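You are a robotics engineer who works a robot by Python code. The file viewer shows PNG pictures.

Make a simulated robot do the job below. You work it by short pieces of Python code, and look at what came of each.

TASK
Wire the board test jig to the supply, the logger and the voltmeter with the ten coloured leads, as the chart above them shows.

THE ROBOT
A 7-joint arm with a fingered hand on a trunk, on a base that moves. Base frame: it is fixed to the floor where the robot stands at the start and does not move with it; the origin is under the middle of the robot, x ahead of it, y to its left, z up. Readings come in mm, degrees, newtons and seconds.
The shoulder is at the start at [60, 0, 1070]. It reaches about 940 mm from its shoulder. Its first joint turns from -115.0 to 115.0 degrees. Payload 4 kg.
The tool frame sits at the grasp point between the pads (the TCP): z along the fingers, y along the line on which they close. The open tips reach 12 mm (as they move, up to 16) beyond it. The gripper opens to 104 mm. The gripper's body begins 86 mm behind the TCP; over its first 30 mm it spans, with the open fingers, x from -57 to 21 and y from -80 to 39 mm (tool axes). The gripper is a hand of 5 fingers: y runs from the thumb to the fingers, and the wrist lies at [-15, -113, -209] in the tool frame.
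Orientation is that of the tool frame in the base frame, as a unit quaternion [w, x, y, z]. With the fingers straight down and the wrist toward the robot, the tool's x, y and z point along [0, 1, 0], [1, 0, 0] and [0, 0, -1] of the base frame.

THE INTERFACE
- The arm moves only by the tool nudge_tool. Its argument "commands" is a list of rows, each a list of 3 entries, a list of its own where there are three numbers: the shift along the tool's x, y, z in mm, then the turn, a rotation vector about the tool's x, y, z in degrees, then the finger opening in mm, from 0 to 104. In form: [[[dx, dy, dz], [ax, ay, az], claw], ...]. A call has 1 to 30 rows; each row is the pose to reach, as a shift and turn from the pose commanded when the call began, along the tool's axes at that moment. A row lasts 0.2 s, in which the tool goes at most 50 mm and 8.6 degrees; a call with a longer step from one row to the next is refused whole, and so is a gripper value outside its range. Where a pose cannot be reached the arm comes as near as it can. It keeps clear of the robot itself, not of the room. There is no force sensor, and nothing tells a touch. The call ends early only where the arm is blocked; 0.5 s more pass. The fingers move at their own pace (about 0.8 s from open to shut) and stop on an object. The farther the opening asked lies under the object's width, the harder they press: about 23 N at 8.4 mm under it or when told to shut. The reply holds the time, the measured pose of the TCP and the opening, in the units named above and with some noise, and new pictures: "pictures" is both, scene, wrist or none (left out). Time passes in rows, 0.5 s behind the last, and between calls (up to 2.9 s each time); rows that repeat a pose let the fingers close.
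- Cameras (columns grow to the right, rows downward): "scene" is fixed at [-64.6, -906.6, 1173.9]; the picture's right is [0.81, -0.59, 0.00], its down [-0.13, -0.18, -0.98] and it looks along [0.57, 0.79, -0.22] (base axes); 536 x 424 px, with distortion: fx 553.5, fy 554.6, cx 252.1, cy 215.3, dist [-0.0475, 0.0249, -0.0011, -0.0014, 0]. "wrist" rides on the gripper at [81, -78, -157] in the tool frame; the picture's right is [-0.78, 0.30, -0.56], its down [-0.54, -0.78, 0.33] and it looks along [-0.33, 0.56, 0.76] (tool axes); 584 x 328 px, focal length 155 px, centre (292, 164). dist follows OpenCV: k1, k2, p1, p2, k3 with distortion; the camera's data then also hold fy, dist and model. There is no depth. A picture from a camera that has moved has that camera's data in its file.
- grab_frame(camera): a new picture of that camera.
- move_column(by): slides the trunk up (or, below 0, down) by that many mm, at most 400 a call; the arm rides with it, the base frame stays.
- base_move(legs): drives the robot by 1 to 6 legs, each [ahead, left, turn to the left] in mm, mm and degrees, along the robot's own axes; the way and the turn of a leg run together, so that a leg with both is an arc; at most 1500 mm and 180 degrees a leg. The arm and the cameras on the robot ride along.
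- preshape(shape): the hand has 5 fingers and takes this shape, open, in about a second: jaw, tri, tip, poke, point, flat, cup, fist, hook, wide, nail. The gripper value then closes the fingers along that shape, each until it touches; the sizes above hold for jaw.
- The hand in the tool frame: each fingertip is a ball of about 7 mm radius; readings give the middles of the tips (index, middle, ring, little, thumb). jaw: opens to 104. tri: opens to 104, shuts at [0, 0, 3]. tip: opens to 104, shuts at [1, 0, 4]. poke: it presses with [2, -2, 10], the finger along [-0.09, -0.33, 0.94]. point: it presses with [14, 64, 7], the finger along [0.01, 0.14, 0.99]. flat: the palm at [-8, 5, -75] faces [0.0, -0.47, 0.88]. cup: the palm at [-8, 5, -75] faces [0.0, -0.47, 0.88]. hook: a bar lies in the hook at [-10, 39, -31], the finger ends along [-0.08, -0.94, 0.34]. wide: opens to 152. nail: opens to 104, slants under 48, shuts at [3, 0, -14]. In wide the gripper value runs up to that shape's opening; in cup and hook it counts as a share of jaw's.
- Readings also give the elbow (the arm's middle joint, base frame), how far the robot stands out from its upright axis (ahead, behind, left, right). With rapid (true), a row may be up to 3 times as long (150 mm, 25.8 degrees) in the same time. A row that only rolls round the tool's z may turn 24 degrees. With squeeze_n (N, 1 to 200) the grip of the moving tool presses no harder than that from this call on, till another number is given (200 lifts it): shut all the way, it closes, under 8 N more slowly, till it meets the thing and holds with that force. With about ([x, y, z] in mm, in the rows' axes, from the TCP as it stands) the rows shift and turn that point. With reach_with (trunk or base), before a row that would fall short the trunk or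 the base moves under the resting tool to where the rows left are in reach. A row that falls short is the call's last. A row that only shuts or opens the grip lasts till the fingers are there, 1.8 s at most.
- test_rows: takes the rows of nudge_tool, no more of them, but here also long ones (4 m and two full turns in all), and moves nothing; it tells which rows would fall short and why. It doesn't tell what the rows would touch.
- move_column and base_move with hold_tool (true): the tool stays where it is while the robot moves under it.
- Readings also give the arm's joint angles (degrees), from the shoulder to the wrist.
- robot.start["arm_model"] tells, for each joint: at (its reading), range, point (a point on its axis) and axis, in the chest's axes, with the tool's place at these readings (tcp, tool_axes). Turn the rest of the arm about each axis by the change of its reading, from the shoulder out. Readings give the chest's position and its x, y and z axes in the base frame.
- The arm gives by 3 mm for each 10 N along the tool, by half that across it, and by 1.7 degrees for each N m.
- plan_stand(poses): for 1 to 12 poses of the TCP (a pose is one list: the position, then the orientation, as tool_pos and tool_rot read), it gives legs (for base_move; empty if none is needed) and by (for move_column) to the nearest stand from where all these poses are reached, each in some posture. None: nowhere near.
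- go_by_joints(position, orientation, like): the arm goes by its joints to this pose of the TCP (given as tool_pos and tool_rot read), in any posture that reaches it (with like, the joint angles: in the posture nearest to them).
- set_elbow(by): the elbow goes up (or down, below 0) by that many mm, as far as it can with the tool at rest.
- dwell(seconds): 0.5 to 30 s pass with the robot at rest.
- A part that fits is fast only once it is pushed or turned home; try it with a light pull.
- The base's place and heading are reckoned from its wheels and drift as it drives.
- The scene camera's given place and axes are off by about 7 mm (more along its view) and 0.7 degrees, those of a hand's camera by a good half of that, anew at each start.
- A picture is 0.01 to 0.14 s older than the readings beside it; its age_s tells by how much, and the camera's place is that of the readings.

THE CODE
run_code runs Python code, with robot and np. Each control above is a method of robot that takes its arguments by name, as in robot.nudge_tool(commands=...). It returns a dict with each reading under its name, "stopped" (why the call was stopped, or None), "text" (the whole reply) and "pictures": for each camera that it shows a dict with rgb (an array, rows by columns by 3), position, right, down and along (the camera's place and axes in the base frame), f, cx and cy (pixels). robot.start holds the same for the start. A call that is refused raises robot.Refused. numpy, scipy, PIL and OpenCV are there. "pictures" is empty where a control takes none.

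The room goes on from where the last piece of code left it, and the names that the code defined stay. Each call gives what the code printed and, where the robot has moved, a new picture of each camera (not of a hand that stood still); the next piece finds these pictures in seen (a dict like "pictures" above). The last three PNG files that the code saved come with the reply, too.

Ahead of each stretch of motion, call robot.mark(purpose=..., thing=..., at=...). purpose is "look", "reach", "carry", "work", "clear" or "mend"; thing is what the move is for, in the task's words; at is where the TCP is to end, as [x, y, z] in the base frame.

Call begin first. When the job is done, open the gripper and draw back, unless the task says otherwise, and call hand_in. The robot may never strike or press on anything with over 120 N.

Request:
begin()

```text
The code runs in /workdir/runs/start0.
clock: 0.0
tool_pos: [182.3, -362.3, 1106.8]
tool_rot: [0.001, 0.707, 0.708, 0.0]
grip_width: 103.5
shape: jaw
fingertips: [[5.8, 58.1, 3.0], [-11.3, 59.1, 3.8], [-27.9, 59.3, -0.6], [-43.0, 57.3, -18.9], [0.4, -59.3, 1.4]]
joint angles: [44.6, 10.1, -49.4, 100.0, 45.4, 80.4, -104.6]
elbow: [103.4, -42.6, 1415.4]
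trunk travel left (down, up): [-650.0, 340.0]
robot x, y, heading: [-1.6, 0.2, -0.2]
stands out: [276.0, 276.0, 276.0, 425.0]
chest position: [1.7, 0.7, 1070.4]
chest axes: [[1.0, 0.0, -0.0002], [0.0, 1.0, 0.0003], [0.0002, -0.0003, 1.0]]
at 0 s; pictures: scene, wrist
```

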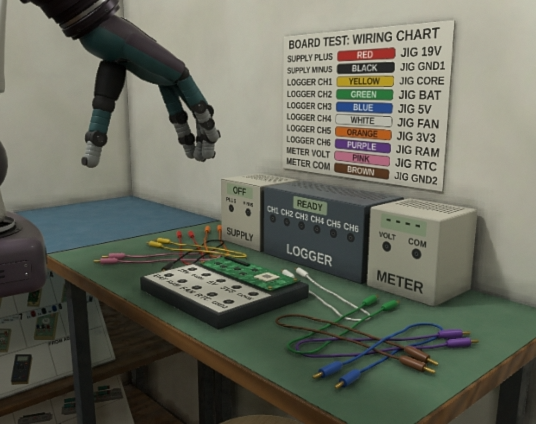

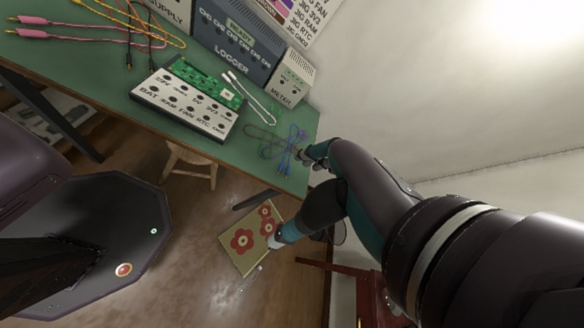

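```python
import numpy as np, cv2, json
from PIL import Image
print(robot.start.keys())
for k,v in robot.start.items():
    if k!='pictures': print(k, v)
for c,p in robot.start['pictures'].items():
    print(c, {k:(v if k!='rgb' else v.shape) for k,v in p.items()})
def save(img,name,s=1,box=None):
    if box is not None:
        x0,y0,x1,y1=box; img=img[y0:y1,x0:x1]
    Image.fromarray(cv2.resize(img,None,fx=s,fy=s,interpolation=cv2.INTER_CUBIC)).save(name)
P=robot.start['pictures']
save(P['scene']['rgb'],'a.png',3)
save(P['wrist']['rgb'],'b.png',4,(0,0,340,220))
print([m for m in dir(robot) if not m.startswith('_')])
```

```text
dict_keys(['stopped', 'text', 'clock', 'tool_pos', 'tool_rot', 'grip_width', 'shape', 'fingertips', 'joint angles', 'elbow', 'trunk travel left (down, up)', 'robot x, y, heading', 'stands out', 'chest position', 'chest axes', 'pictures', 'arm_model'])
stopped None
text clock: 0.0
tool_pos: [182.3, -362.3, 1106.8]
tool_rot: [0.001, 0.707, 0.708, 0.0]
grip_width: 103.5
shape: jaw
fingertips: [[5.8, 58.1, 3.0], [-11.3, 59.1, 3.8], [-27.9, 59.3, -0.6], [-43.0, 57.3, -18.9], [0.4, -59.3, 1.4]]
joint angles: [44.6, 10.1, -49.4, 100.0, 45.4, 80.4, -104.6]
elbow: [103.4, -42.6, 1415.4]
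trunk travel left (down, up): [-650.0, 340.0]
robot x, y, heading: [-1.6, 0.2, -0.2]
stands out: [276.0, 276.0, 276.0, 425.0]
chest position: [1.7, 0.7, 1070.4]
chest axes: [[1.0, 0.0, -0.0002], [0.0, 1.0, 0.0003], [0.0002, -0.0003, 1.0]]
clock 0.0
tool_pos [182.3, -362.3, 1106.8]
tool_rot [0.001, 0.707, 0.708, 0.0]
grip_width 103.5
shape jaw
fingertips [[5.8, 58.1, 3.0], [-11.3, 59.1, 3.8], [-27.9, 59.3, -0.6], [-43.0, 57.3, -18.9], [0.4, -59.3, 1.4]]
joint angles [44.6, 10.1, -49.4, 100.0, 45.4, 80.4, -104.6]
elbow [103.4, -42.6, 1415.4]
trunk travel left (down, up) [-650.0, 340.0]
robot x, y, heading [-1.6, 0.2, -0.2]
stands out [276.0, 276.0, 276.0, 425.0]
chest position [1.7, 0.7, 1070.4]
chest axes [[1.0, 0.0, -0.0002], [0.0, 1.0, 0.0003], [0.0002, -0.0003, 1.0]]
arm_model {'at': [44.59, 10.08, -49.44, 99.96, 45.36, 80.39, -104.6], 'range': [[-112.0, 112.0], [-18.0, 155.0], [-147.0, 147.0], [2.0, 152.0], [-164.0, 164.0], [-115.0, 115.0], [-172.0, 172.0]], 'point': [[59.8, 0.3, -99.9], [59.8, 0.3, 0.1], [72.8, -12.5, 103.5], [103.3, -42.5, 344.8], [92.4, -149.4, 313.2], [69.1, -376.6, 246.0], [111.3, -376.6, 190.2]], 'axis': [[0.0002, -0.0003, -1.0], [0.702, 0.7122, -0.0001], [0.1244, -0.1225, 0.9846], [0.9892, -0.062, -0.1327], [-0.0977, -0.9544, -0.282], [0.7728, -0.2513, 0.5828], [0.602, -0.0006, -0.7985]], 'slides': [False, False, False, False, False, False, False], 'tcp': [182.6, -361.8, 36.8], 'tool_axes': [[-0.0003, 1.0, -0.001], [1.0, 0.0003, 0.0003], [0.0003, -0.001, -1.0]]}
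scene {'position': array([ -64.6, -906.6, 1173.9]), 'right': array([ 0.8094, -0.5873,  0.    ]), 'down': array([-0.1284, -0.177 , -0.9758]), 'along': array([ 0.5731,  0.7898, -0.2187]), 'f': 553.5, 'cx': 252.1, 'cy': 215.3, 'fy': 554.6, 'dist': array([-0.0475,  0.0249, -0.0011, -0.0014,  0.    ]), 'model': 'radial', 'age_s': 0.04, 'rgb': (424, 536, 3)}
wrist {'position': array([ 104.9, -280.8, 1262.5]), 'right': array([ 0.2955, -0.7762,  0.5569]), 'down': array([-0.7772, -0.5343, -0.3323]), 'along': array([ 0.5555, -0.3346, -0.7612]), 'f': 154.7, 'cx': 292.0, 'cy': 164.0, 'age_s': 0.027, 'rgb': (328, 584, 3)}
['Refused', 'start']
at 0 s; pictures: a.png, b.png
```

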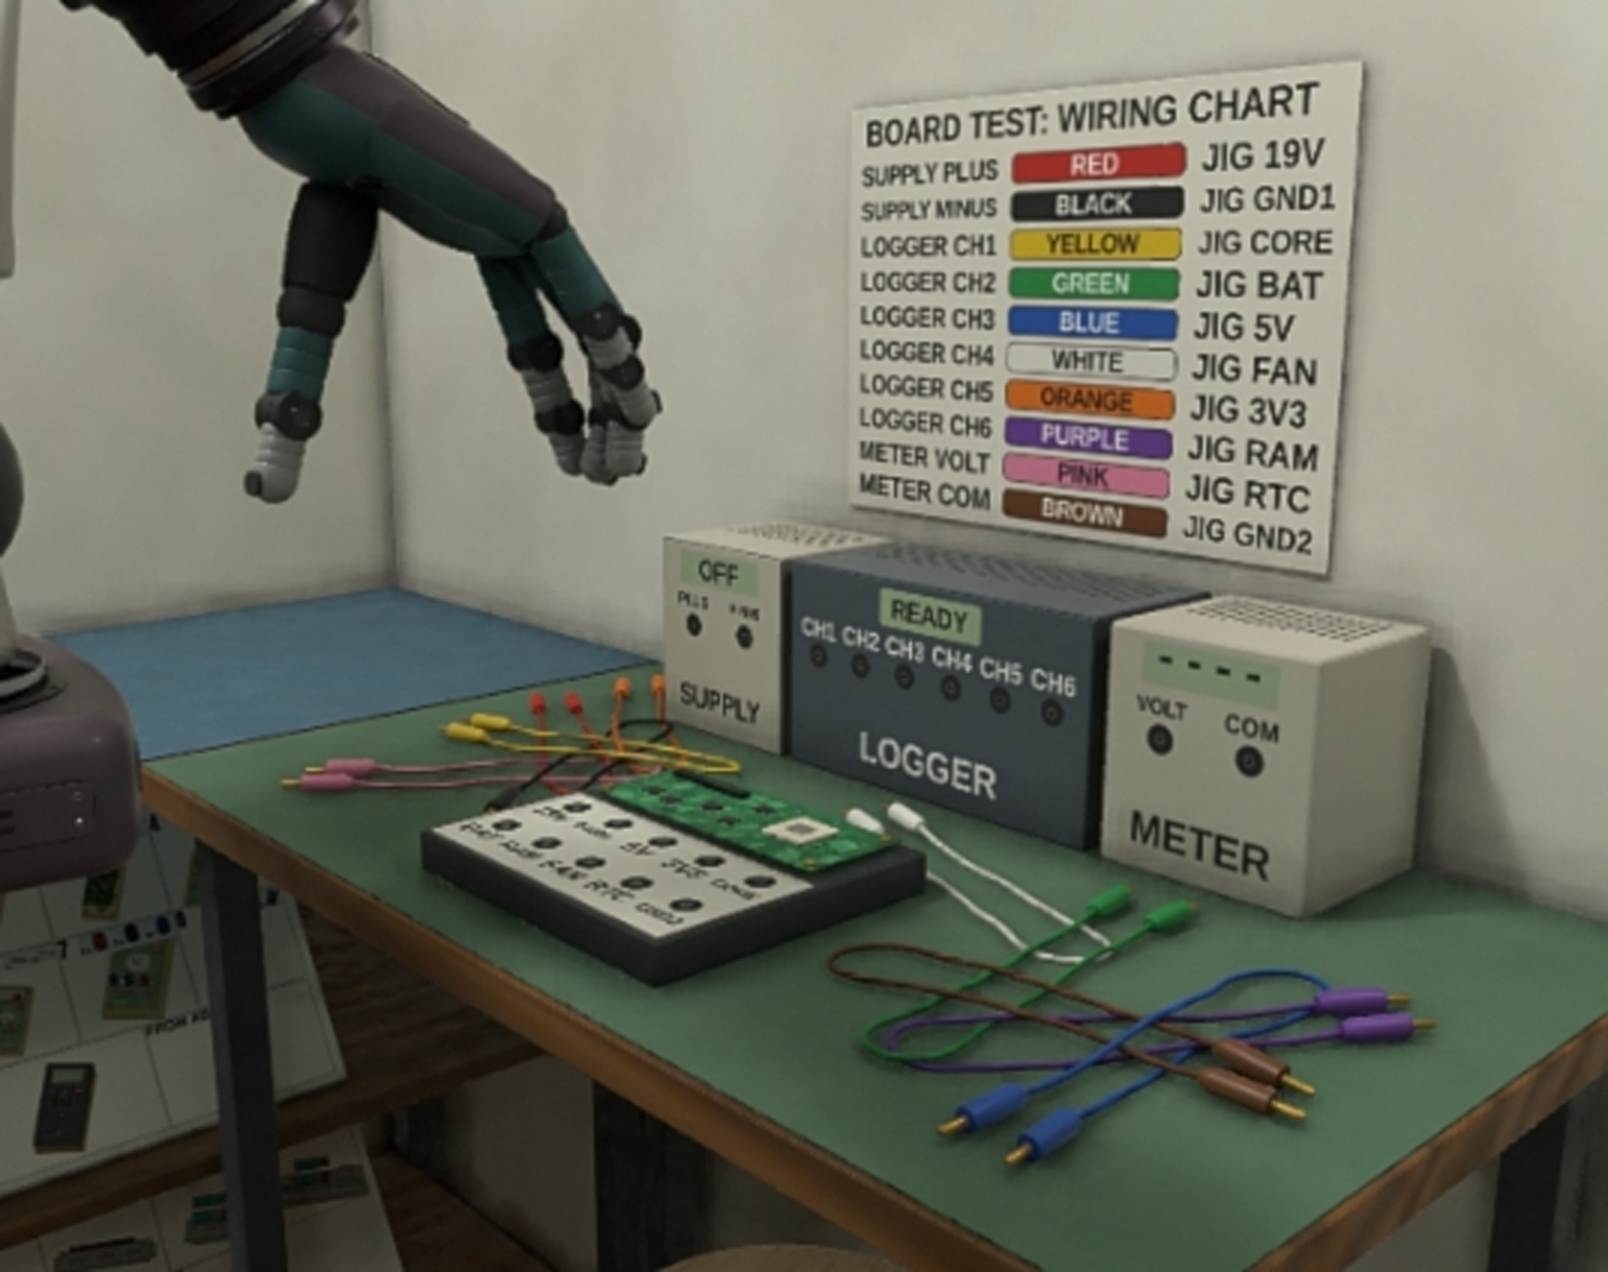

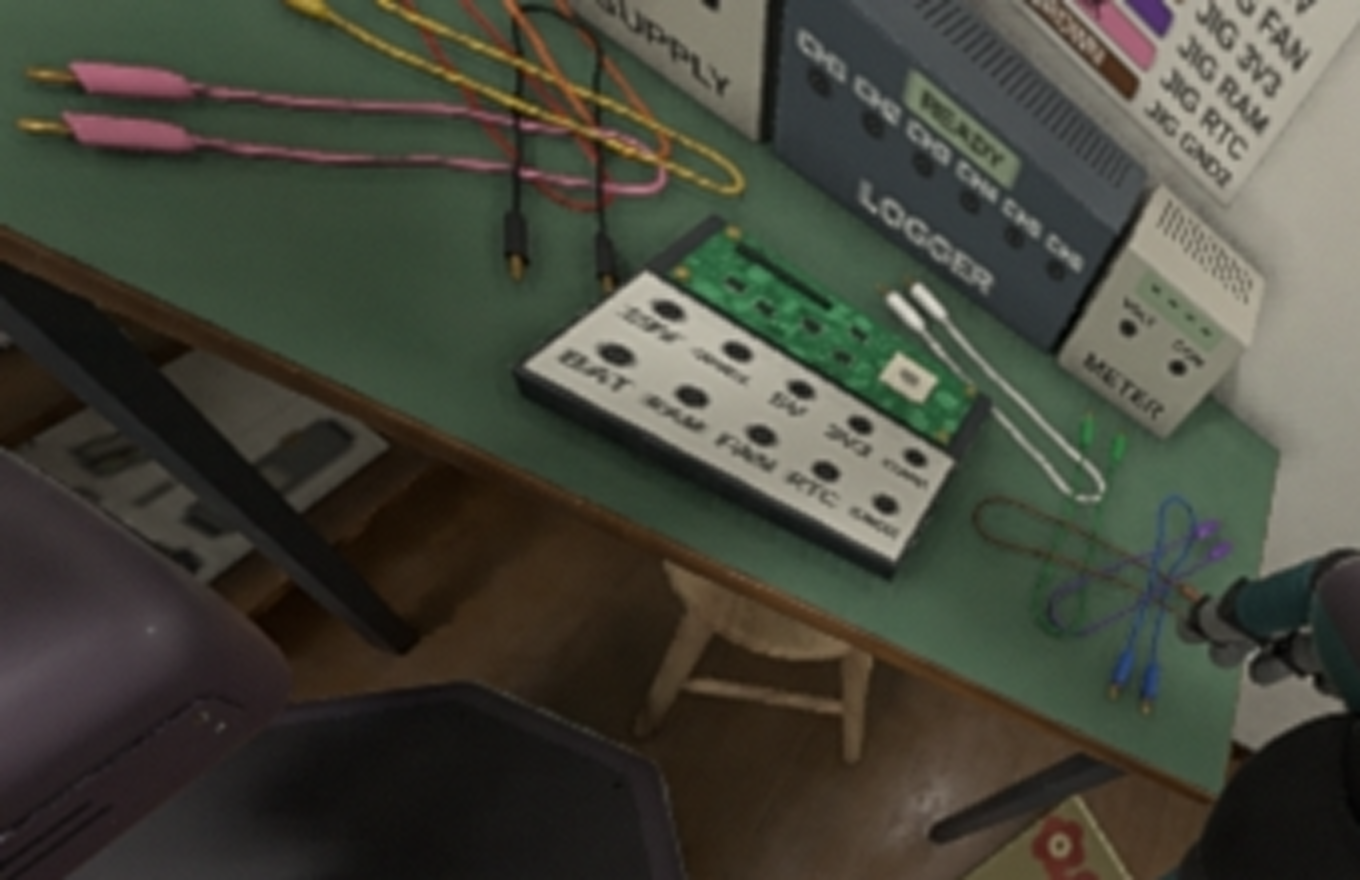

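```python
import time
r=robot.grab_frame(camera='scene'); print(r.keys()); print(r['text'])
def avg(cam,n=8):
    ims=[];ps=[]
    for i in range(n):
        r=robot.grab_frame(camera=cam); p=r['pictures'][cam]; ims.append(p['rgb'].astype(np.float32)); ps.append(p)
    p=dict(ps[-1]); p['rgbf']=np.mean(ims,0); p['rgb']=np.clip(p['rgbf']+.5,0,255).astype(np.uint8)
    for k in ['position','right','down','along']:
        p[k]=np.mean([q[k] for q in ps],0)
    p['noise']=np.std(ims,0).mean()
    p['posstd']=np.std([q['position'] for q in ps],0)
    return p
t=time.time()
S0=avg('scene',10); W0=avg('wrist',10)
print(time.time()-t, S0['noise'],W0['noise'],W0['posstd'],W0['position'])
save(S0['rgb'],'a.png',6,(80,200,330,340))
save(S0['rgb'],'b.png',6,(260,190,510,400))
save(W0['rgb'],'c.png',6,(100,0,340,190))
```

```text
dict_keys(['stopped', 'text', 'taken', 'pictures'])
taken
7.152318477630615 0.7061912 5.718882 [0.00000000e+00 5.68434189e-14 0.00000000e+00] [ 104.9 -280.8 1262.5]
at 0 s; pictures: a.png, b.png, c.png
```

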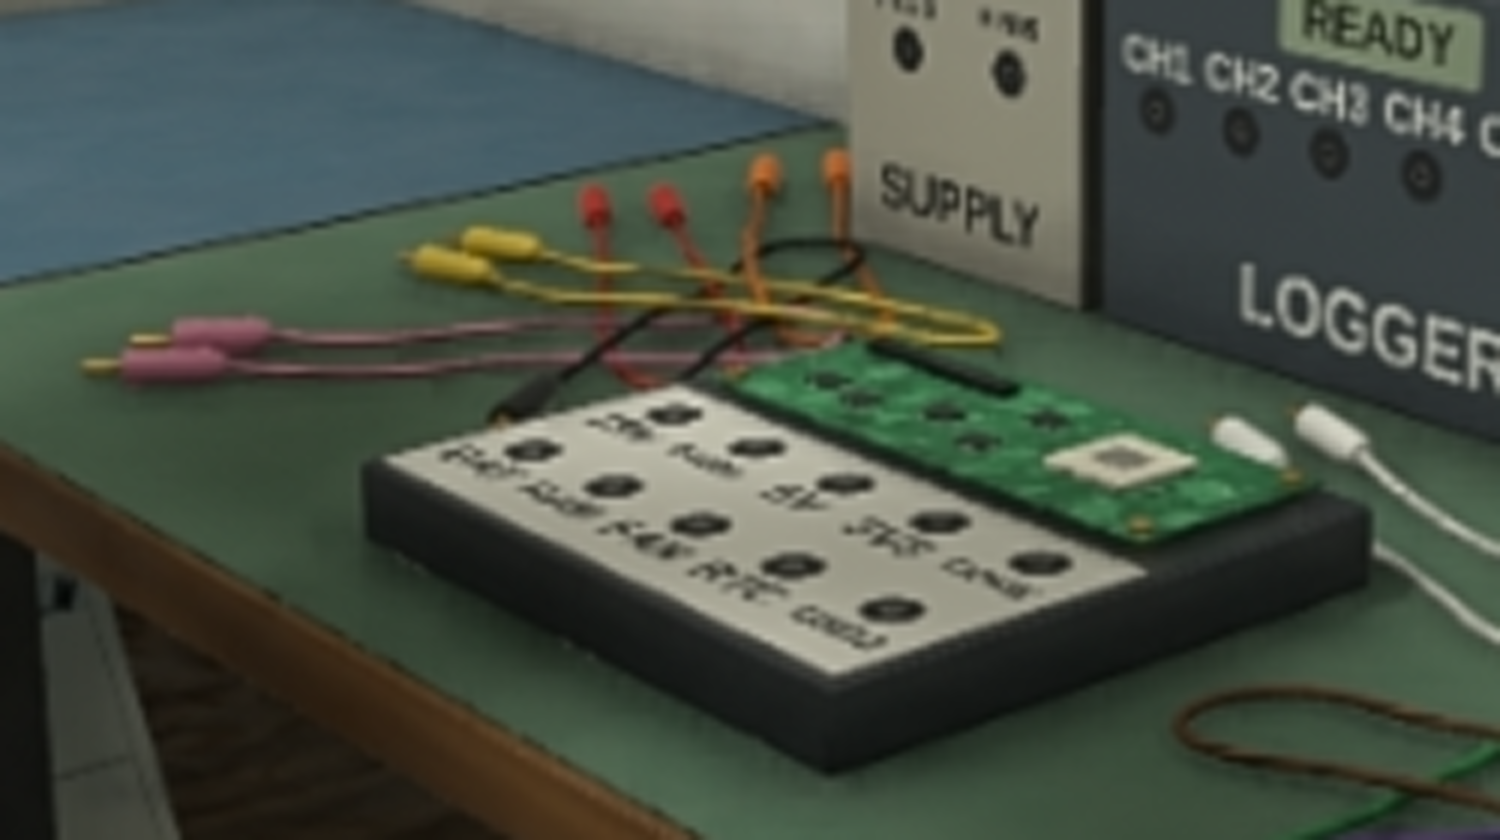

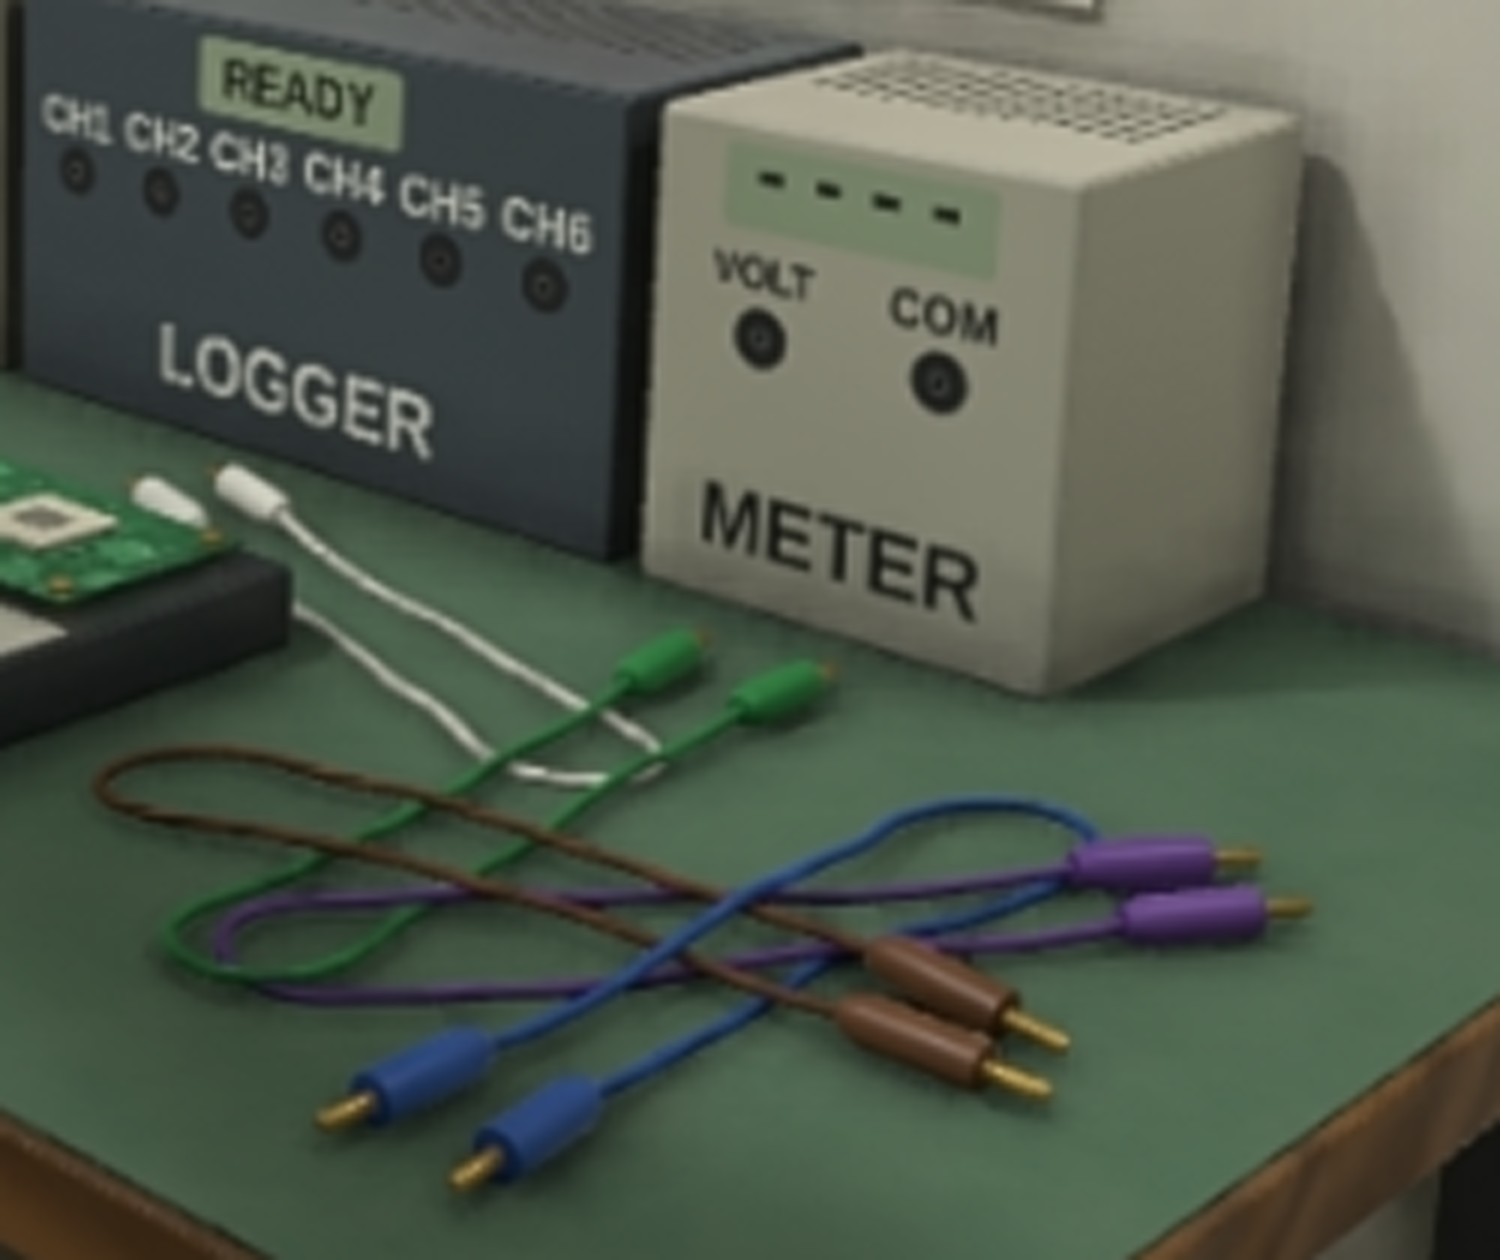

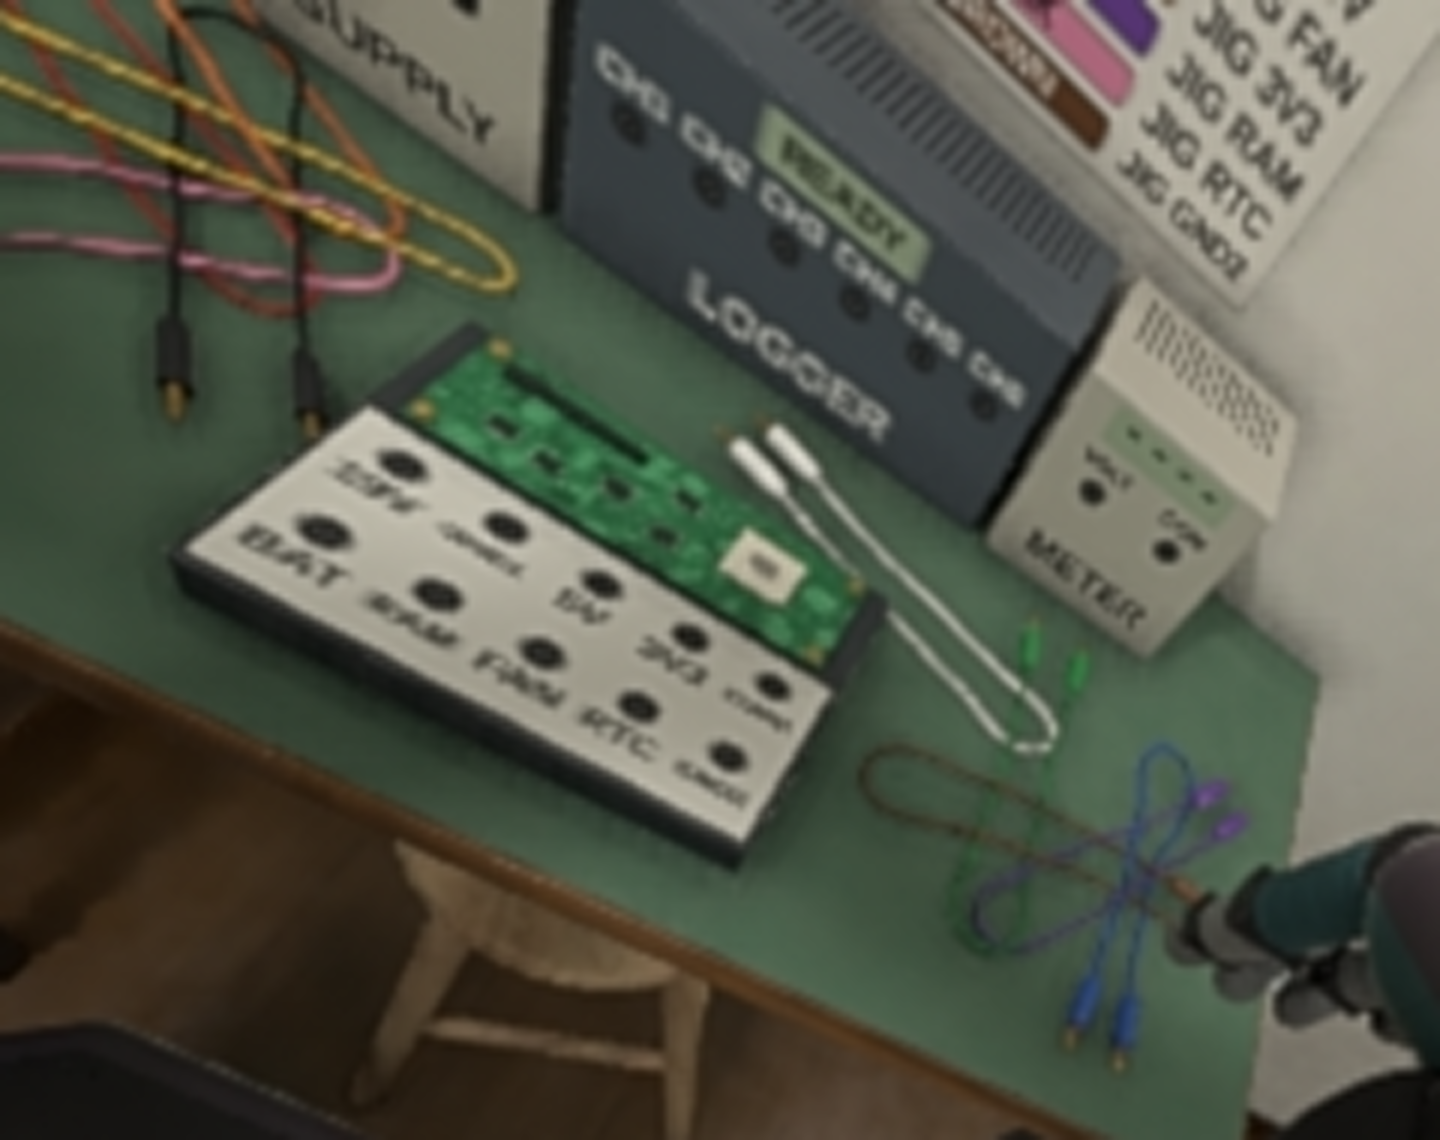

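```python
from scipy.spatial.transform import Rotation as Rot
from scipy.optimize import least_squares
np.set_printoptions(precision=2,suppress=True,linewidth=160)
def camR(p):
    M=np.array([p['right'],p['down'],p['along']]).T
    U,_,Vt=np.linalg.svd(M); return U@Vt
def proj(p,X):
    X=np.atleast_2d(np.asarray(X,float)); Y=(X-p['position'])@camR(p)
    x=Y[:,0]/Y[:,2]; y=Y[:,1]/Y[:,2]
    if 'dist' in p:
        k1,k2,p1,p2,k3=p['dist']; r2=x*x+y*y; k=1+k1*r2+k2*r2*r2+k3*r2**3
        x,y=x*k+2*p1*x*y+p2*(r2+2*x*x), y*k+p1*(r2+2*y*y)+2*p2*x*y
    return np.c_[p['f']*x+p['cx'],p.get('fy',p['f'])*y+p['cy']]
def ray(p,uv):
    x=(uv[0]-p['cx'])/p['f']; y=(uv[1]-p['cy'])/p.get('fy',p['f'])
    if 'dist' in p:
        k1,k2,p1,p2,k3=p['dist']; x0,y0=x,y
        for i in range(10):
            r2=x*x+y*y; k=1+k1*r2+k2*r2*r2+k3*r2**3
            x,y=(x0-(2*p1*x*y+p2*(r2+2*x*x)))/k,(y0-(p1*(r2+2*y*y)+2*p2*x*y))/k
    d=camR(p)@np.array([x,y,1.]); return d/np.linalg.norm(d)
def tri(obs):
    A=np.zeros((3,3));b=np.zeros(3)
    for p,uv in obs:
        d=ray(p,uv); M=np.eye(3)-np.outer(d,d); A+=M; b+=M@p['position']
    X=np.linalg.solve(A,b)
    return X,[proj(p,X)[0]-uv for p,uv in obs]
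def onz(p,uv,z):
    d=ray(p,uv); return p['position']+d*(z-p['position'][2])/d[2]
def U(X,Y,s,x0,y0): return np.array([X/s+x0,Y/s+y0])  # continuous coords (pixel centre = i+.5)
sa=lambda X,Y:U(X,Y,6,80,200); sb=lambda X,Y:U(X,Y,6,260,190); wc=lambda X,Y:U(X,Y,6,100,0)
pts={'19V':(sa(675,413),wc(403,465)),'GND1':(sa(758,447),wc(505,526)),'5V':(sa(846,483),wc(601,583)),'3V3':(sa(940,522),wc(690,637)),'CORE':(sa(1040,563),wc(772,686)),
'BAT':(sa(532,450),wc(325,532)),'RAM':(sa(614,486),wc(437,595)),'FAN':(sa(700,524),wc(541,653)),'RTC':(sa(792,566),wc(638,707)),'GND2':(sa(891,610),wc(728,757)),
'CH1':(sb(77,171),wc(630,123)),'CH2':(sb(161,192),wc(710,186)),'CH3':(sb(249,214),wc(785,246)),'CH4':(sb(342,236),wc(856,302)),'CH5':(sb(440,260),wc(922,355)),'CH6':(sb(544,285),wc(985,404)),
'VOLT':(sb(760,339),wc(1093,492)),'COM':(sb(939,382),wc(1167,551)),
'meterbotR':(sb(1043,697),wc(1146,660)),'meterbotL':(sb(643,570),wc(985,542)),'metertopR':(sb(1080,190),wc(1268,520)),
'jigFRtop':(sa(838,676),wc(742,840)),'jigFLtop':(sa(380,460),wc(186,551)),'jigFRbot':(sa(830,775),wc(738,868)),
'bluetip1':(sb(320,1120),wc(1072,1048)),'bluetip2':(sb(453,1183),wc(1118,1068)),
'pinktip':(sa(82,367),U(20,124,4,0,0)),'pinktip2':(sa(130,340),U(27,73,4,0,0)),
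}
for k,(a,b) in pts.items():
    X,e=tri([(S0,a),(W0,b)]); print(k,X,e)
```

```text
19V [417.4  -42.41 848.01] [array([-3.45,  1.93]), array([ 2.57, -1.38])]
GND1 [422.7  -83.2  846.88] [array([-3.51,  2.1 ]), array([ 2.38, -1.4 ])]
5V [ 427.63 -124.99  846.24] [array([-3.45,  2.22]), array([ 2.15, -1.37])]
3V3 [ 432.18 -167.29  845.54] [array([-3.46,  2.37]), array([ 2.  , -1.35])]
CORE [ 437.06 -209.08  844.83] [array([-3.45,  2.51]), array([ 1.86, -1.32])]
BAT [365.22 -48.45 848.85] [array([-3.28,  1.54]), array([ 2.57, -1.26])]
RAM [370.28 -89.41 847.81] [array([-3.48,  1.76]), array([ 2.44, -1.35])]
FAN [ 374.98 -130.9   847.22] [array([-3.51,  1.93]), array([ 2.24, -1.36])]
RTC [ 379.7  -172.86  846.43] [array([-3.45,  2.04]), array([ 2.01, -1.32])]
GND2 [ 384.33 -215.13  845.97] [array([-3.42,  2.17]), array([ 1.84, -1.28])]
CH1 [641.67   2.19 902.49] [array([-2.98,  3.03]), array([ 2.28, -1.88])]
CH2 [647.21 -38.47 901.82] [array([-2.94,  3.12]), array([ 2.15, -1.81])]
CH3 [651.88 -79.88 901.39] [array([-2.93,  3.23]), array([ 2.07, -1.75])]
CH4 [ 656.28 -121.73  901.53] [array([-2.91,  3.34]), array([ 1.98, -1.68])]
CH5 [ 660.66 -163.38  901.29] [array([-2.94,  3.5 ]), array([ 1.94, -1.63])]
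CH6 [ 665.38 -205.11  901.37] [array([-2.87,  3.54]), array([ 1.84, -1.53])]
VOLT [ 674.06 -284.51  900.27] [array([-3.03,  3.94]), array([ 1.84, -1.46])]
COM [ 680.88 -343.92  899.92] [array([-3.14,  4.24]), array([ 1.83, -1.4 ])]
meterbotR [ 684.58 -383.09  817.45] [array([-3.45,  4.1 ]), array([ 1.64, -1.2 ])]
meterbotL [ 670.64 -245.44  818.05] [array([-3.44,  3.74]), array([ 1.81, -1.39])]
metertopR [ 688.02 -380.46  960.47] [array([-3.18,  4.97]), array([ 2.13, -1.6 ])]
jigFRtop [ 349.97 -242.69  845.28] [array([-3.62,  2.14]), array([ 1.85, -1.32])]
jigFLtop [324.29 -29.84 849.23] [array([-3.35,  1.26]), array([ 2.95, -1.25])]
jigFRbot [ 346.81 -246.3   821.69] [array([-2.54,  1.47]), array([ 1.24, -0.9 ])]
bluetip1 [ 360.88 -443.47  825.05] [array([-3.22,  2.46]), array([ 1.15, -0.93])]
bluetip2 [ 367.6  -475.76  822.9 ] [array([-3.43,  2.74]), array([ 1.18, -0.94])]
pinktip [302.83 162.45 834.16] [array([-3.05,  0.63]), array([ 5.17, -0.53])]
pinktip2 [327.44 183.14 834.02] [array([-3.16,  0.74]), array([ 5.31, -0.5 ])]
at 0 s; pictures: none, as the robot has not moved
```

```python
def ortho(p,z,xr=(250,800),yr=(-600,400),s=1.5,grid=50,img=None):
    xs=xr[1]-(np.arange(int((xr[1]-xr[0])*s))+.5)/s; ys=yr[1]-(np.arange(int((yr[1]-yr[0])*s))+.5)/s
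    X,Y=np.meshgrid(xs,ys,indexing='ij'); Pn=np.c_[X.ravel(),Y.ravel(),np.full(X.size,z)]
    uv=proj(p,Pn)-.5; dep=(Pn-p['position'])@camR(p)[:,2]; uv[dep<5]=-10
    im=cv2.remap(p['rgb'] if img is None else img,uv[:,0].reshape(X.shape).astype(np.float32),uv[:,1].reshape(X.shape).astype(np.float32),cv2.INTER_CUBIC)
    if grid:
        ov=im.copy()
        for x in range(int(np.ceil(xr[0]/grid)*grid),int(xr[1]),grid):
            r_=int((xr[1]-x)*s); cv2.line(ov,(0,r_),(im.shape[1],r_),(255,255,255),1); cv2.putText(im,str(x),(2,r_-2),0,.4,(255,255,0),1); cv2.putText(ov,str(x),(2,r_-2),0,.4,(255,255,0),1)
        for y in range(int(np.ceil(yr[0]/grid)*grid),int(yr[1]),grid):
            c_=int((yr[1]-y)*s); cv2.line(ov,(c_,0),(c_,im.shape[0]),(255,255,255),1); cv2.putText(im,str(y),(c_+2,12),0,.4,(255,255,0),1); cv2.putText(ov,str(y),(c_+2,12),0,.4,(255,255,0),1)
        im=cv2.addWeighted(im,.8,ov,.2,0)
    return im
Image.fromarray(ortho(S0,826)).save('a.png')
Image.fromarray(ortho(W0,826)).save('b.png')
save(S0['rgb'],'c.png',6,(30,0,240,180))
```

```text
at 0 s; pictures: a.png, b.png, c.png
```

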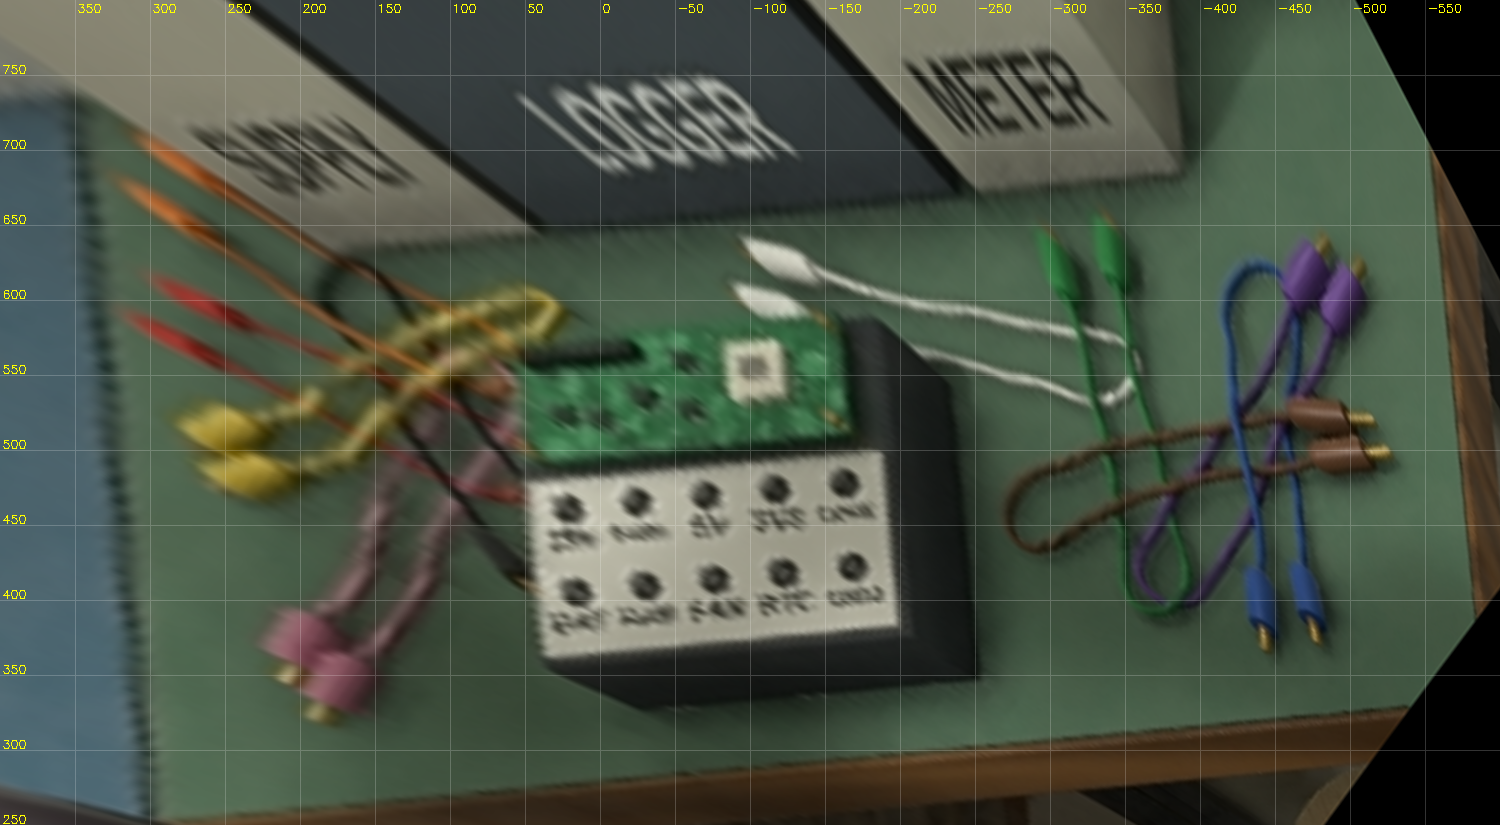

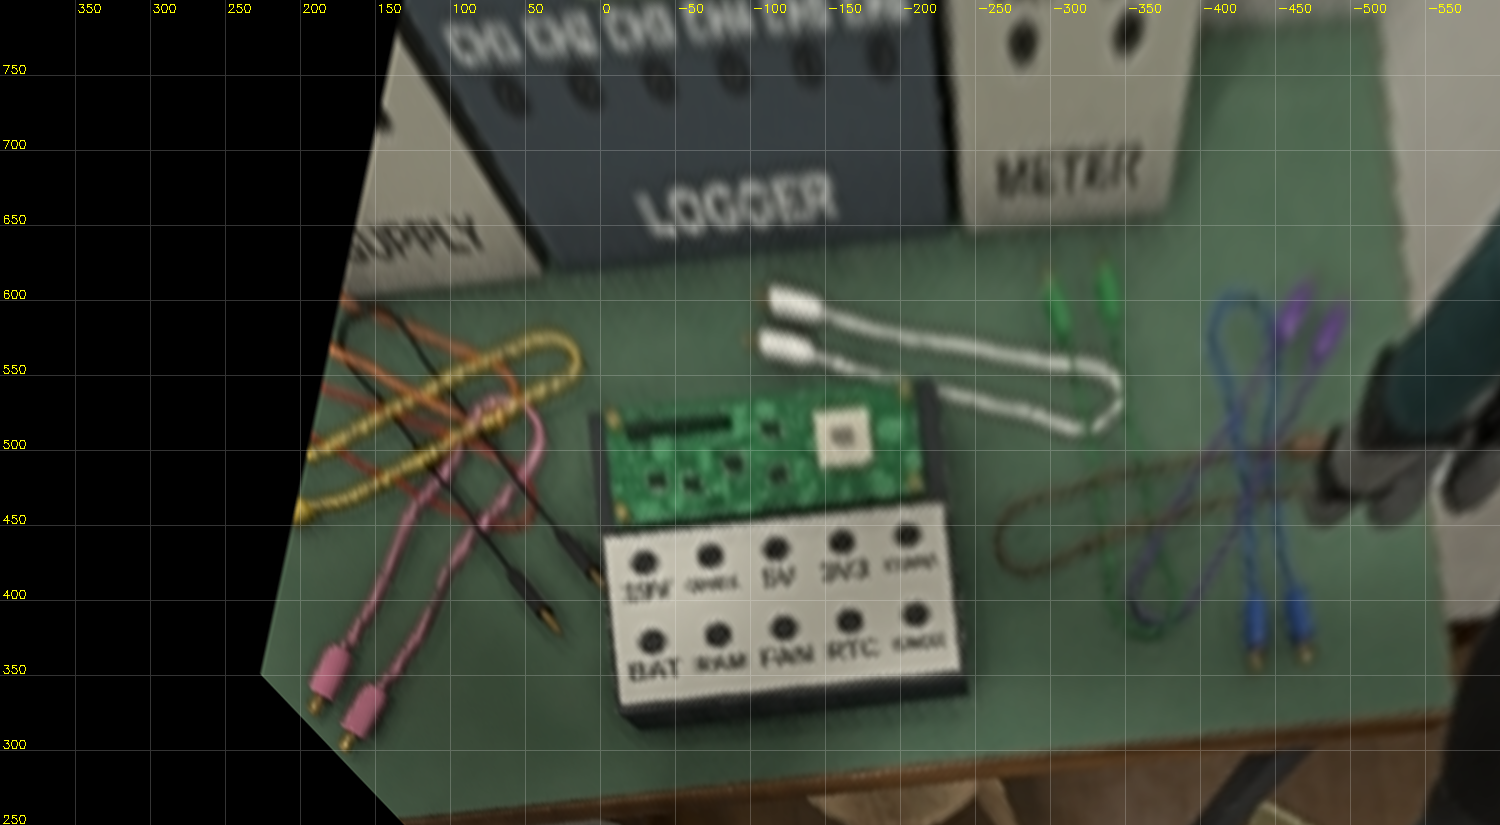

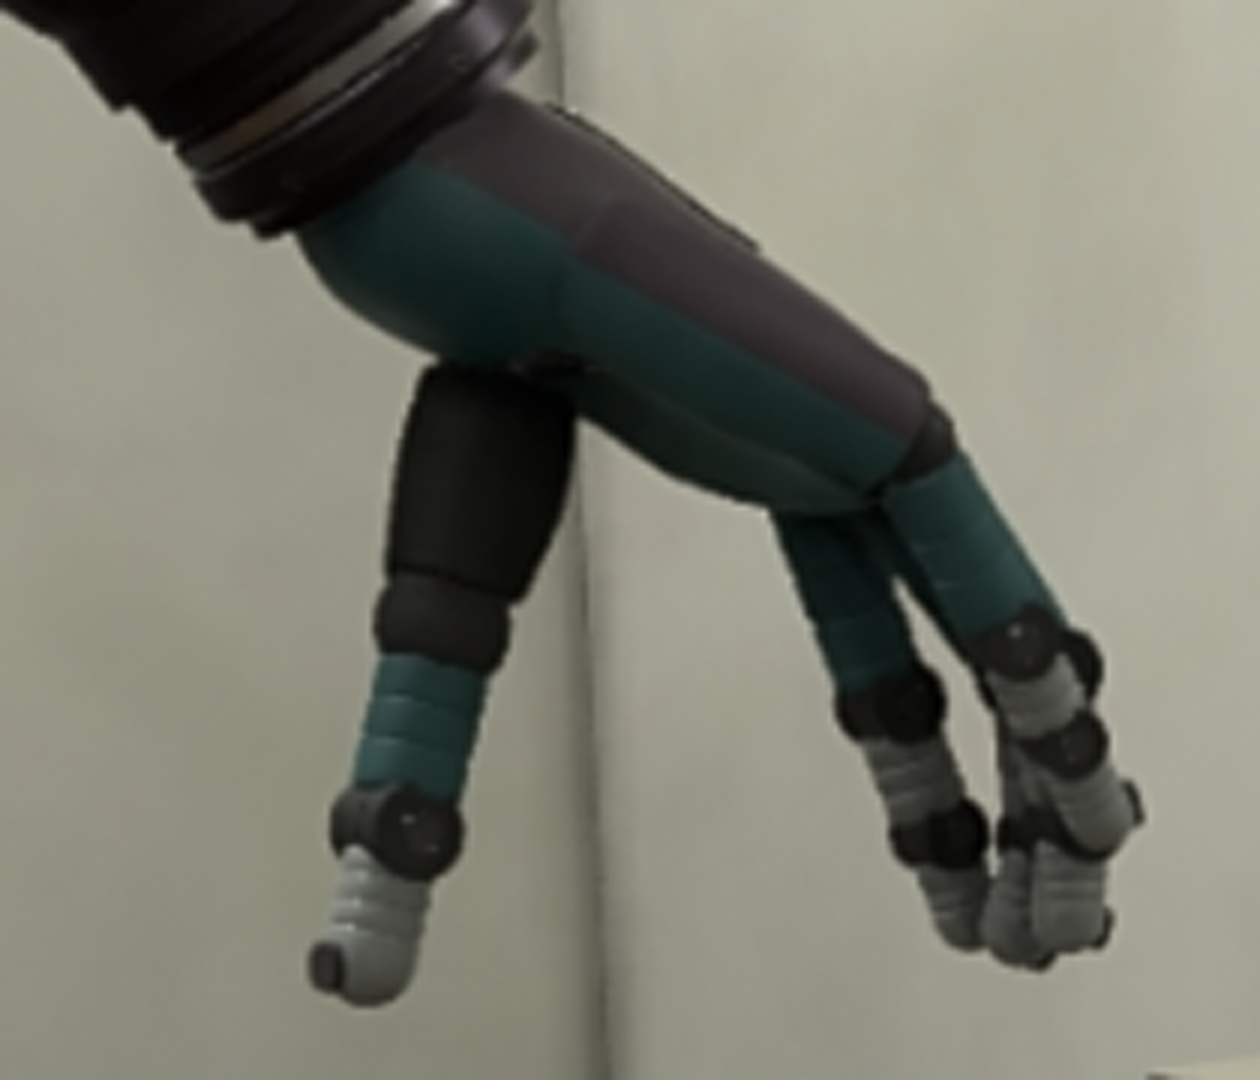

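```python
AM=robot.start['arm_model']; Q0=np.array(AM['at']); QR=np.array(AM['range']); JP=np.array(AM['point']); JA=np.array(AM['axis']); JA/=np.linalg.norm(JA,axis=1)[:,None]
TCP0=np.array(AM['tcp']); TA0=np.array(AM['tool_axes']).T
u_,_,v_=np.linalg.svd(TA0); TA0=u_@v_
def rodr(a,t):
    K=np.array([[0,-a[2],a[1]],[a[2],0,-a[0]],[-a[1],a[0],0]]); return np.eye(3)+np.sin(t)*K+(1-np.cos(t))*K@K
def fk(q,chest=np.array([1.7,.7,1070.4]),full=False):
    R=np.eye(3); t=np.zeros(3); ps=[];ax=[]
    for i in range(7):
        ps.append(R@JP[i]+t+chest); ax.append(R@JA[i])
        Ri=rodr(JA[i],np.radians(q[i]-Q0[i])); t=t+R@(JP[i]-Ri@JP[i]); R=R@Ri
    p=R@TCP0+t+chest; Rt=R@TA0
    return (p,Rt,np.array(ps),np.array(ax)) if full else (p,Rt)
def ik(p,R,q,chest=np.array([1.7,.7,1070.4]),it=80,center=0.0):
    q=np.array(q,float); mid=QR.mean(1); half=(QR[:,1]-QR[:,0])/2
    for k in range(it):
        pp,RR,ps,ax=fk(q,chest,True)
        e=np.r_[(p-pp)/200,Rot.from_matrix(R@RR.T).as_rotvec()]
        J=np.vstack([np.cross(ax,pp-ps).T/200,ax.T])
        n=np.linalg.norm(e)
        if n>.4: e*=.4/n
        Ji=J.T@np.linalg.inv(J@J.T+1e-4*np.eye(6))
        dq=Ji@e
        if center: dq+=(np.eye(7)-Ji@J)@(-center*((q-mid)/half)**5)*(k<it-10)
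        q=np.clip(q+np.degrees(dq),QR[:,0],QR[:,1])
        if n<1e-4 and not center: break
    pp,RR=fk(q,chest)
    return q,np.linalg.norm(p-pp)+200*np.linalg.norm(Rot.from_matrix(R@RR.T).as_rotvec())
def Rz(a): return Rot.from_euler('z',a,degrees=True).as_matrix()
def Rtool(psi,tilt):
    # psi: heading of tool x when untilted; tilt>0: fingers lean toward psi (tool x rises); tilt<0: tool x dips
    t=np.radians(tilt); x=np.array([np.cos(t),0,np.sin(t)]); z=np.array([np.sin(t),0,-np.cos(t)]); y=np.cross(z,x)
    return Rz(psi)@np.c_[x,y,z]
def q2R(q): return Rot.from_quat([q[1],q[2],q[3],q[0]]).as_matrix()
def R2q(R):
    q=Rot.from_matrix(R).as_quat(); return [float(q[3]),float(q[0]),float(q[1]),float(q[2])]
print(fk(Q0))
plugs0={'blue':((395,-455),186),'brown':((495,-480),-92),'green':((605,-320),10),'purple':((595,-475),-25),'white':((595,-130),78),
'yellow':((480,225),110),'orange':((640,260),58),'black':((415,35),222),'pink':((345,170),152),'red':((560,260),62)}
rng=np.random.default_rng(0)
def best(p,R,h=1070.4,n=6):
    out=[]
    for i in range(n):
        q0=Q0 if i==0 else Q0+rng.normal(size=7)*np.array([40,20,50,20,60,30,80])
        q,e=ik(np.array(p,float),R,np.clip(q0,QR[:,0],QR[:,1]),np.array([1.7,.7,h]),center=.3,it=100)
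        if e<1:
            m=np.min(np.minimum(q-QR[:,0],QR[:,1]-q)); out.append((round(m),q.round(0),fk(q,np.array([1.7,.7,h]),True)[2][3].round(0)))
    out.sort(key=lambda a:-a[0]); return out
for h in (1070,1220):
  print('h',h)
  for k,(xy,ps) in plugs0.items():
    o=best([*xy,826],Rtool(ps,40),h,4); print(k,o[:1])
  for nm,p in (('19V',(417,-42,868)),('GND2',(384,-215,868))):
    for ps in (186,150,96,50):
        print(nm,ps,best(p,Rtool(ps,-50),h,3)[:1])
  for nm,p in (('PLUS',(610,130,901)),('COM',(660,-344,901))):
    print(nm,best(p,Rtool(6.5,40),h,3)[:1])
```

```text
(array([ 184.3, -361.1, 1107.2]), array([[-0.,  1.,  0.],
       [ 1.,  0., -0.],
       [-0.,  0., -1.]]))
h 1070
blue []
brown [(23, array([ 11.,  98., -89.,  42.,  42.,  85., 149.]), array([ 402.,  -62., 1019.]))]
green [(20, array([-15.,  86., -71.,  99., 144.,  41., -22.]), array([ 398.,   93., 1095.]))]
purple [(73, array([ 34.,  62.,  -1.,  75.,  87., -30.,  -4.]), array([ 317., -173., 1234.]))]
white [(57, array([ 39.,  54.,   8.,  95.,  86.,  39., -84.]), array([ 284., -176., 1274.]))]
yellow [(37, array([  -8.,   47.,   -0.,  115.,  113.,   43., -104.]), array([ 315.,   36., 1309.]))]
orange [(25, array([-73.,  89., -74.,  98., 139.,  36.,  -8.]), array([ 161.,  337., 1075.]))]
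black [(22, array([  12.,   65.,   27.,   77.,   -9.,   93., -102.]), array([ 372.,  -64., 1218.]))]
pink [(36, array([ 19.,  49.,  22., 116.,  51.,  46., -96.]), array([ 313.,  -85., 1298.]))]
red [(18, array([-85.,  94., -76., 113., 146.,  45., -11.]), array([  91.,  349., 1048.]))]
19V 186 [(12, array([ 100.,   77.,   71.,  132.,  -32.,   20., -133.]), array([   1., -335., 1149.]))]
19V 150 [(3, array([ 30.,  33.,   8., 149., -34., -58., -69.]), array([ 228.,  -94., 1363.]))]
19V 96 [(14, array([-29.,  34.,  -7., 138.,  67., -52., -70.]), array([ 233.,   97., 1360.]))]
19V 50 [(41, array([-30.,  43., -10., 111., -56.,  65.,  86.]), array([ 268.,  122., 1325.]))]
GND2 186 []
GND2 150 []
GND2 96 [(8, array([ -56.,  122.,  -83.,  144.,  156.,   68., -109.]), array([229., 248., 887.]))]
GND2 50 [(30, array([ 10.,  39.,   6., 122.,  91., -61., -86.]), array([ 277.,  -38., 1344.]))]
PLUS [(52, array([-19.,  43.,  15., 100.,  97., -59.,   7.]), array([ 290.,   78., 1324.]))]
COM [(65, array([ 13.,  51., -23.,  87.,  -2.,  -6.,  80.]), array([ 326.,  -62., 1291.]))]
h 1220
blue []
brown []
green [(0, array([-18., 117., -76.,  87., 164.,  40., -10.]), array([ 360.,   96., 1063.]))]
purple [(61, array([ 27.,  84., -14.,  63.,  83., -24.,  14.]), array([ 371., -157., 1259.]))]
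white [(68, array([  39.,   77.,    8.,   83.,   96.,   39., -101.]), array([ 327., -212., 1301.]))]
yellow [(39, array([ -11.,   73.,   -4.,  102.,  125.,   52., -118.]), array([ 389.,   65., 1325.]))]
orange [(8, array([-76., 122., -81.,  86., 156.,  35.,  10.]), array([ 135.,  290., 1037.]))]
black [(29, array([   9.,   85.,   24.,   64.,  -14.,   86., -104.]), array([ 406.,  -53., 1250.]))]
pink [(49, array([ 27.,  79.,  29., 103.,  35.,  31., -97.]), array([ 368., -155., 1286.]))]
red [(0, array([-91., 126., -75., 100., 164.,  41.,   7.]), array([  58.,  284., 1014.]))]
19V 186 [(31, array([ 51.,  67.,  12., 121.,  89.,  48., 108.]), array([ 266., -249., 1355.]))]
19V 150 []
19V 96 [(27, array([ -19.,   67.,    3.,  125., -125.,   69.,  127.]), array([ 367.,  105., 1355.]))]
19V 50 [(43, array([-11.,  68.,  12., 101., 104., -72., -72.]), array([ 380.,   63., 1351.]))]
GND2 186 [(44, array([ 53.,  68., -10., 102.,  70.,  71., 125.]), array([ 257., -257., 1353.]))]
GND2 150 [(31, array([ 59.,  66.,  -1., 121., -70., -63., -71.]), array([ 226., -274., 1361.]))]
GND2 96 []
GND2 50 [(40, array([ -9.,  67., -14., 112.,  90., -46., -65.]), array([ 381.,   51., 1355.]))]
PLUS [(34, array([-78., 102., -73.,  93.,  64.,  30., 105.]), array([ 134.,  336., 1148.]))]
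COM [(20, array([-12., 100., -74.,  81., 144.,  32.,  -5.]), array([ 399.,   70., 1157.]))]
at 0 s; pictures: none, as the robot has not moved
```

```python
robot.mark(purpose='reach',thing='blue lead plug',at=[395,-455,830])
r=robot.preshape(shape='tip'); print(r['text'])
S1=avg('scene',4); W1=avg('wrist',6)
save(S1['rgb'],'a.png',6,(30,0,240,180))
save(W1['rgb'],'b.png',3)
```

```text
clock: 0.9
tool_pos: [182.3, -362.3, 1106.8]
tool_rot: [0.001, 0.707, 0.708, 0.0]
grip_width: 103.2
shape: tip
fingertips: [[1.4, 58.4, 3.1], [-9.5, -3.8, -42.4], [-24.9, -6.6, -52.3], [-37.4, -9.1, -55.4], [0.4, -59.3, 1.4]]
joint angles: [44.6, 10.1, -49.4, 100.0, 45.4, 80.4, -104.6]
elbow: [103.4, -42.6, 1415.4]
trunk travel left (down, up): [-650.0, 340.0]
robot x, y, heading: [-1.6, 0.2, -0.2]
stands out: [276.0, 276.0, 276.0, 425.0]
chest position: [1.7, 0.7, 1070.4]
chest axes: [[1.0, 0.0, -0.0002], [0.0, 1.0, 0.0003], [0.0002, -0.0003, 1.0]]
at 1 s; pictures: scene, wrist, a.png, b.png
```

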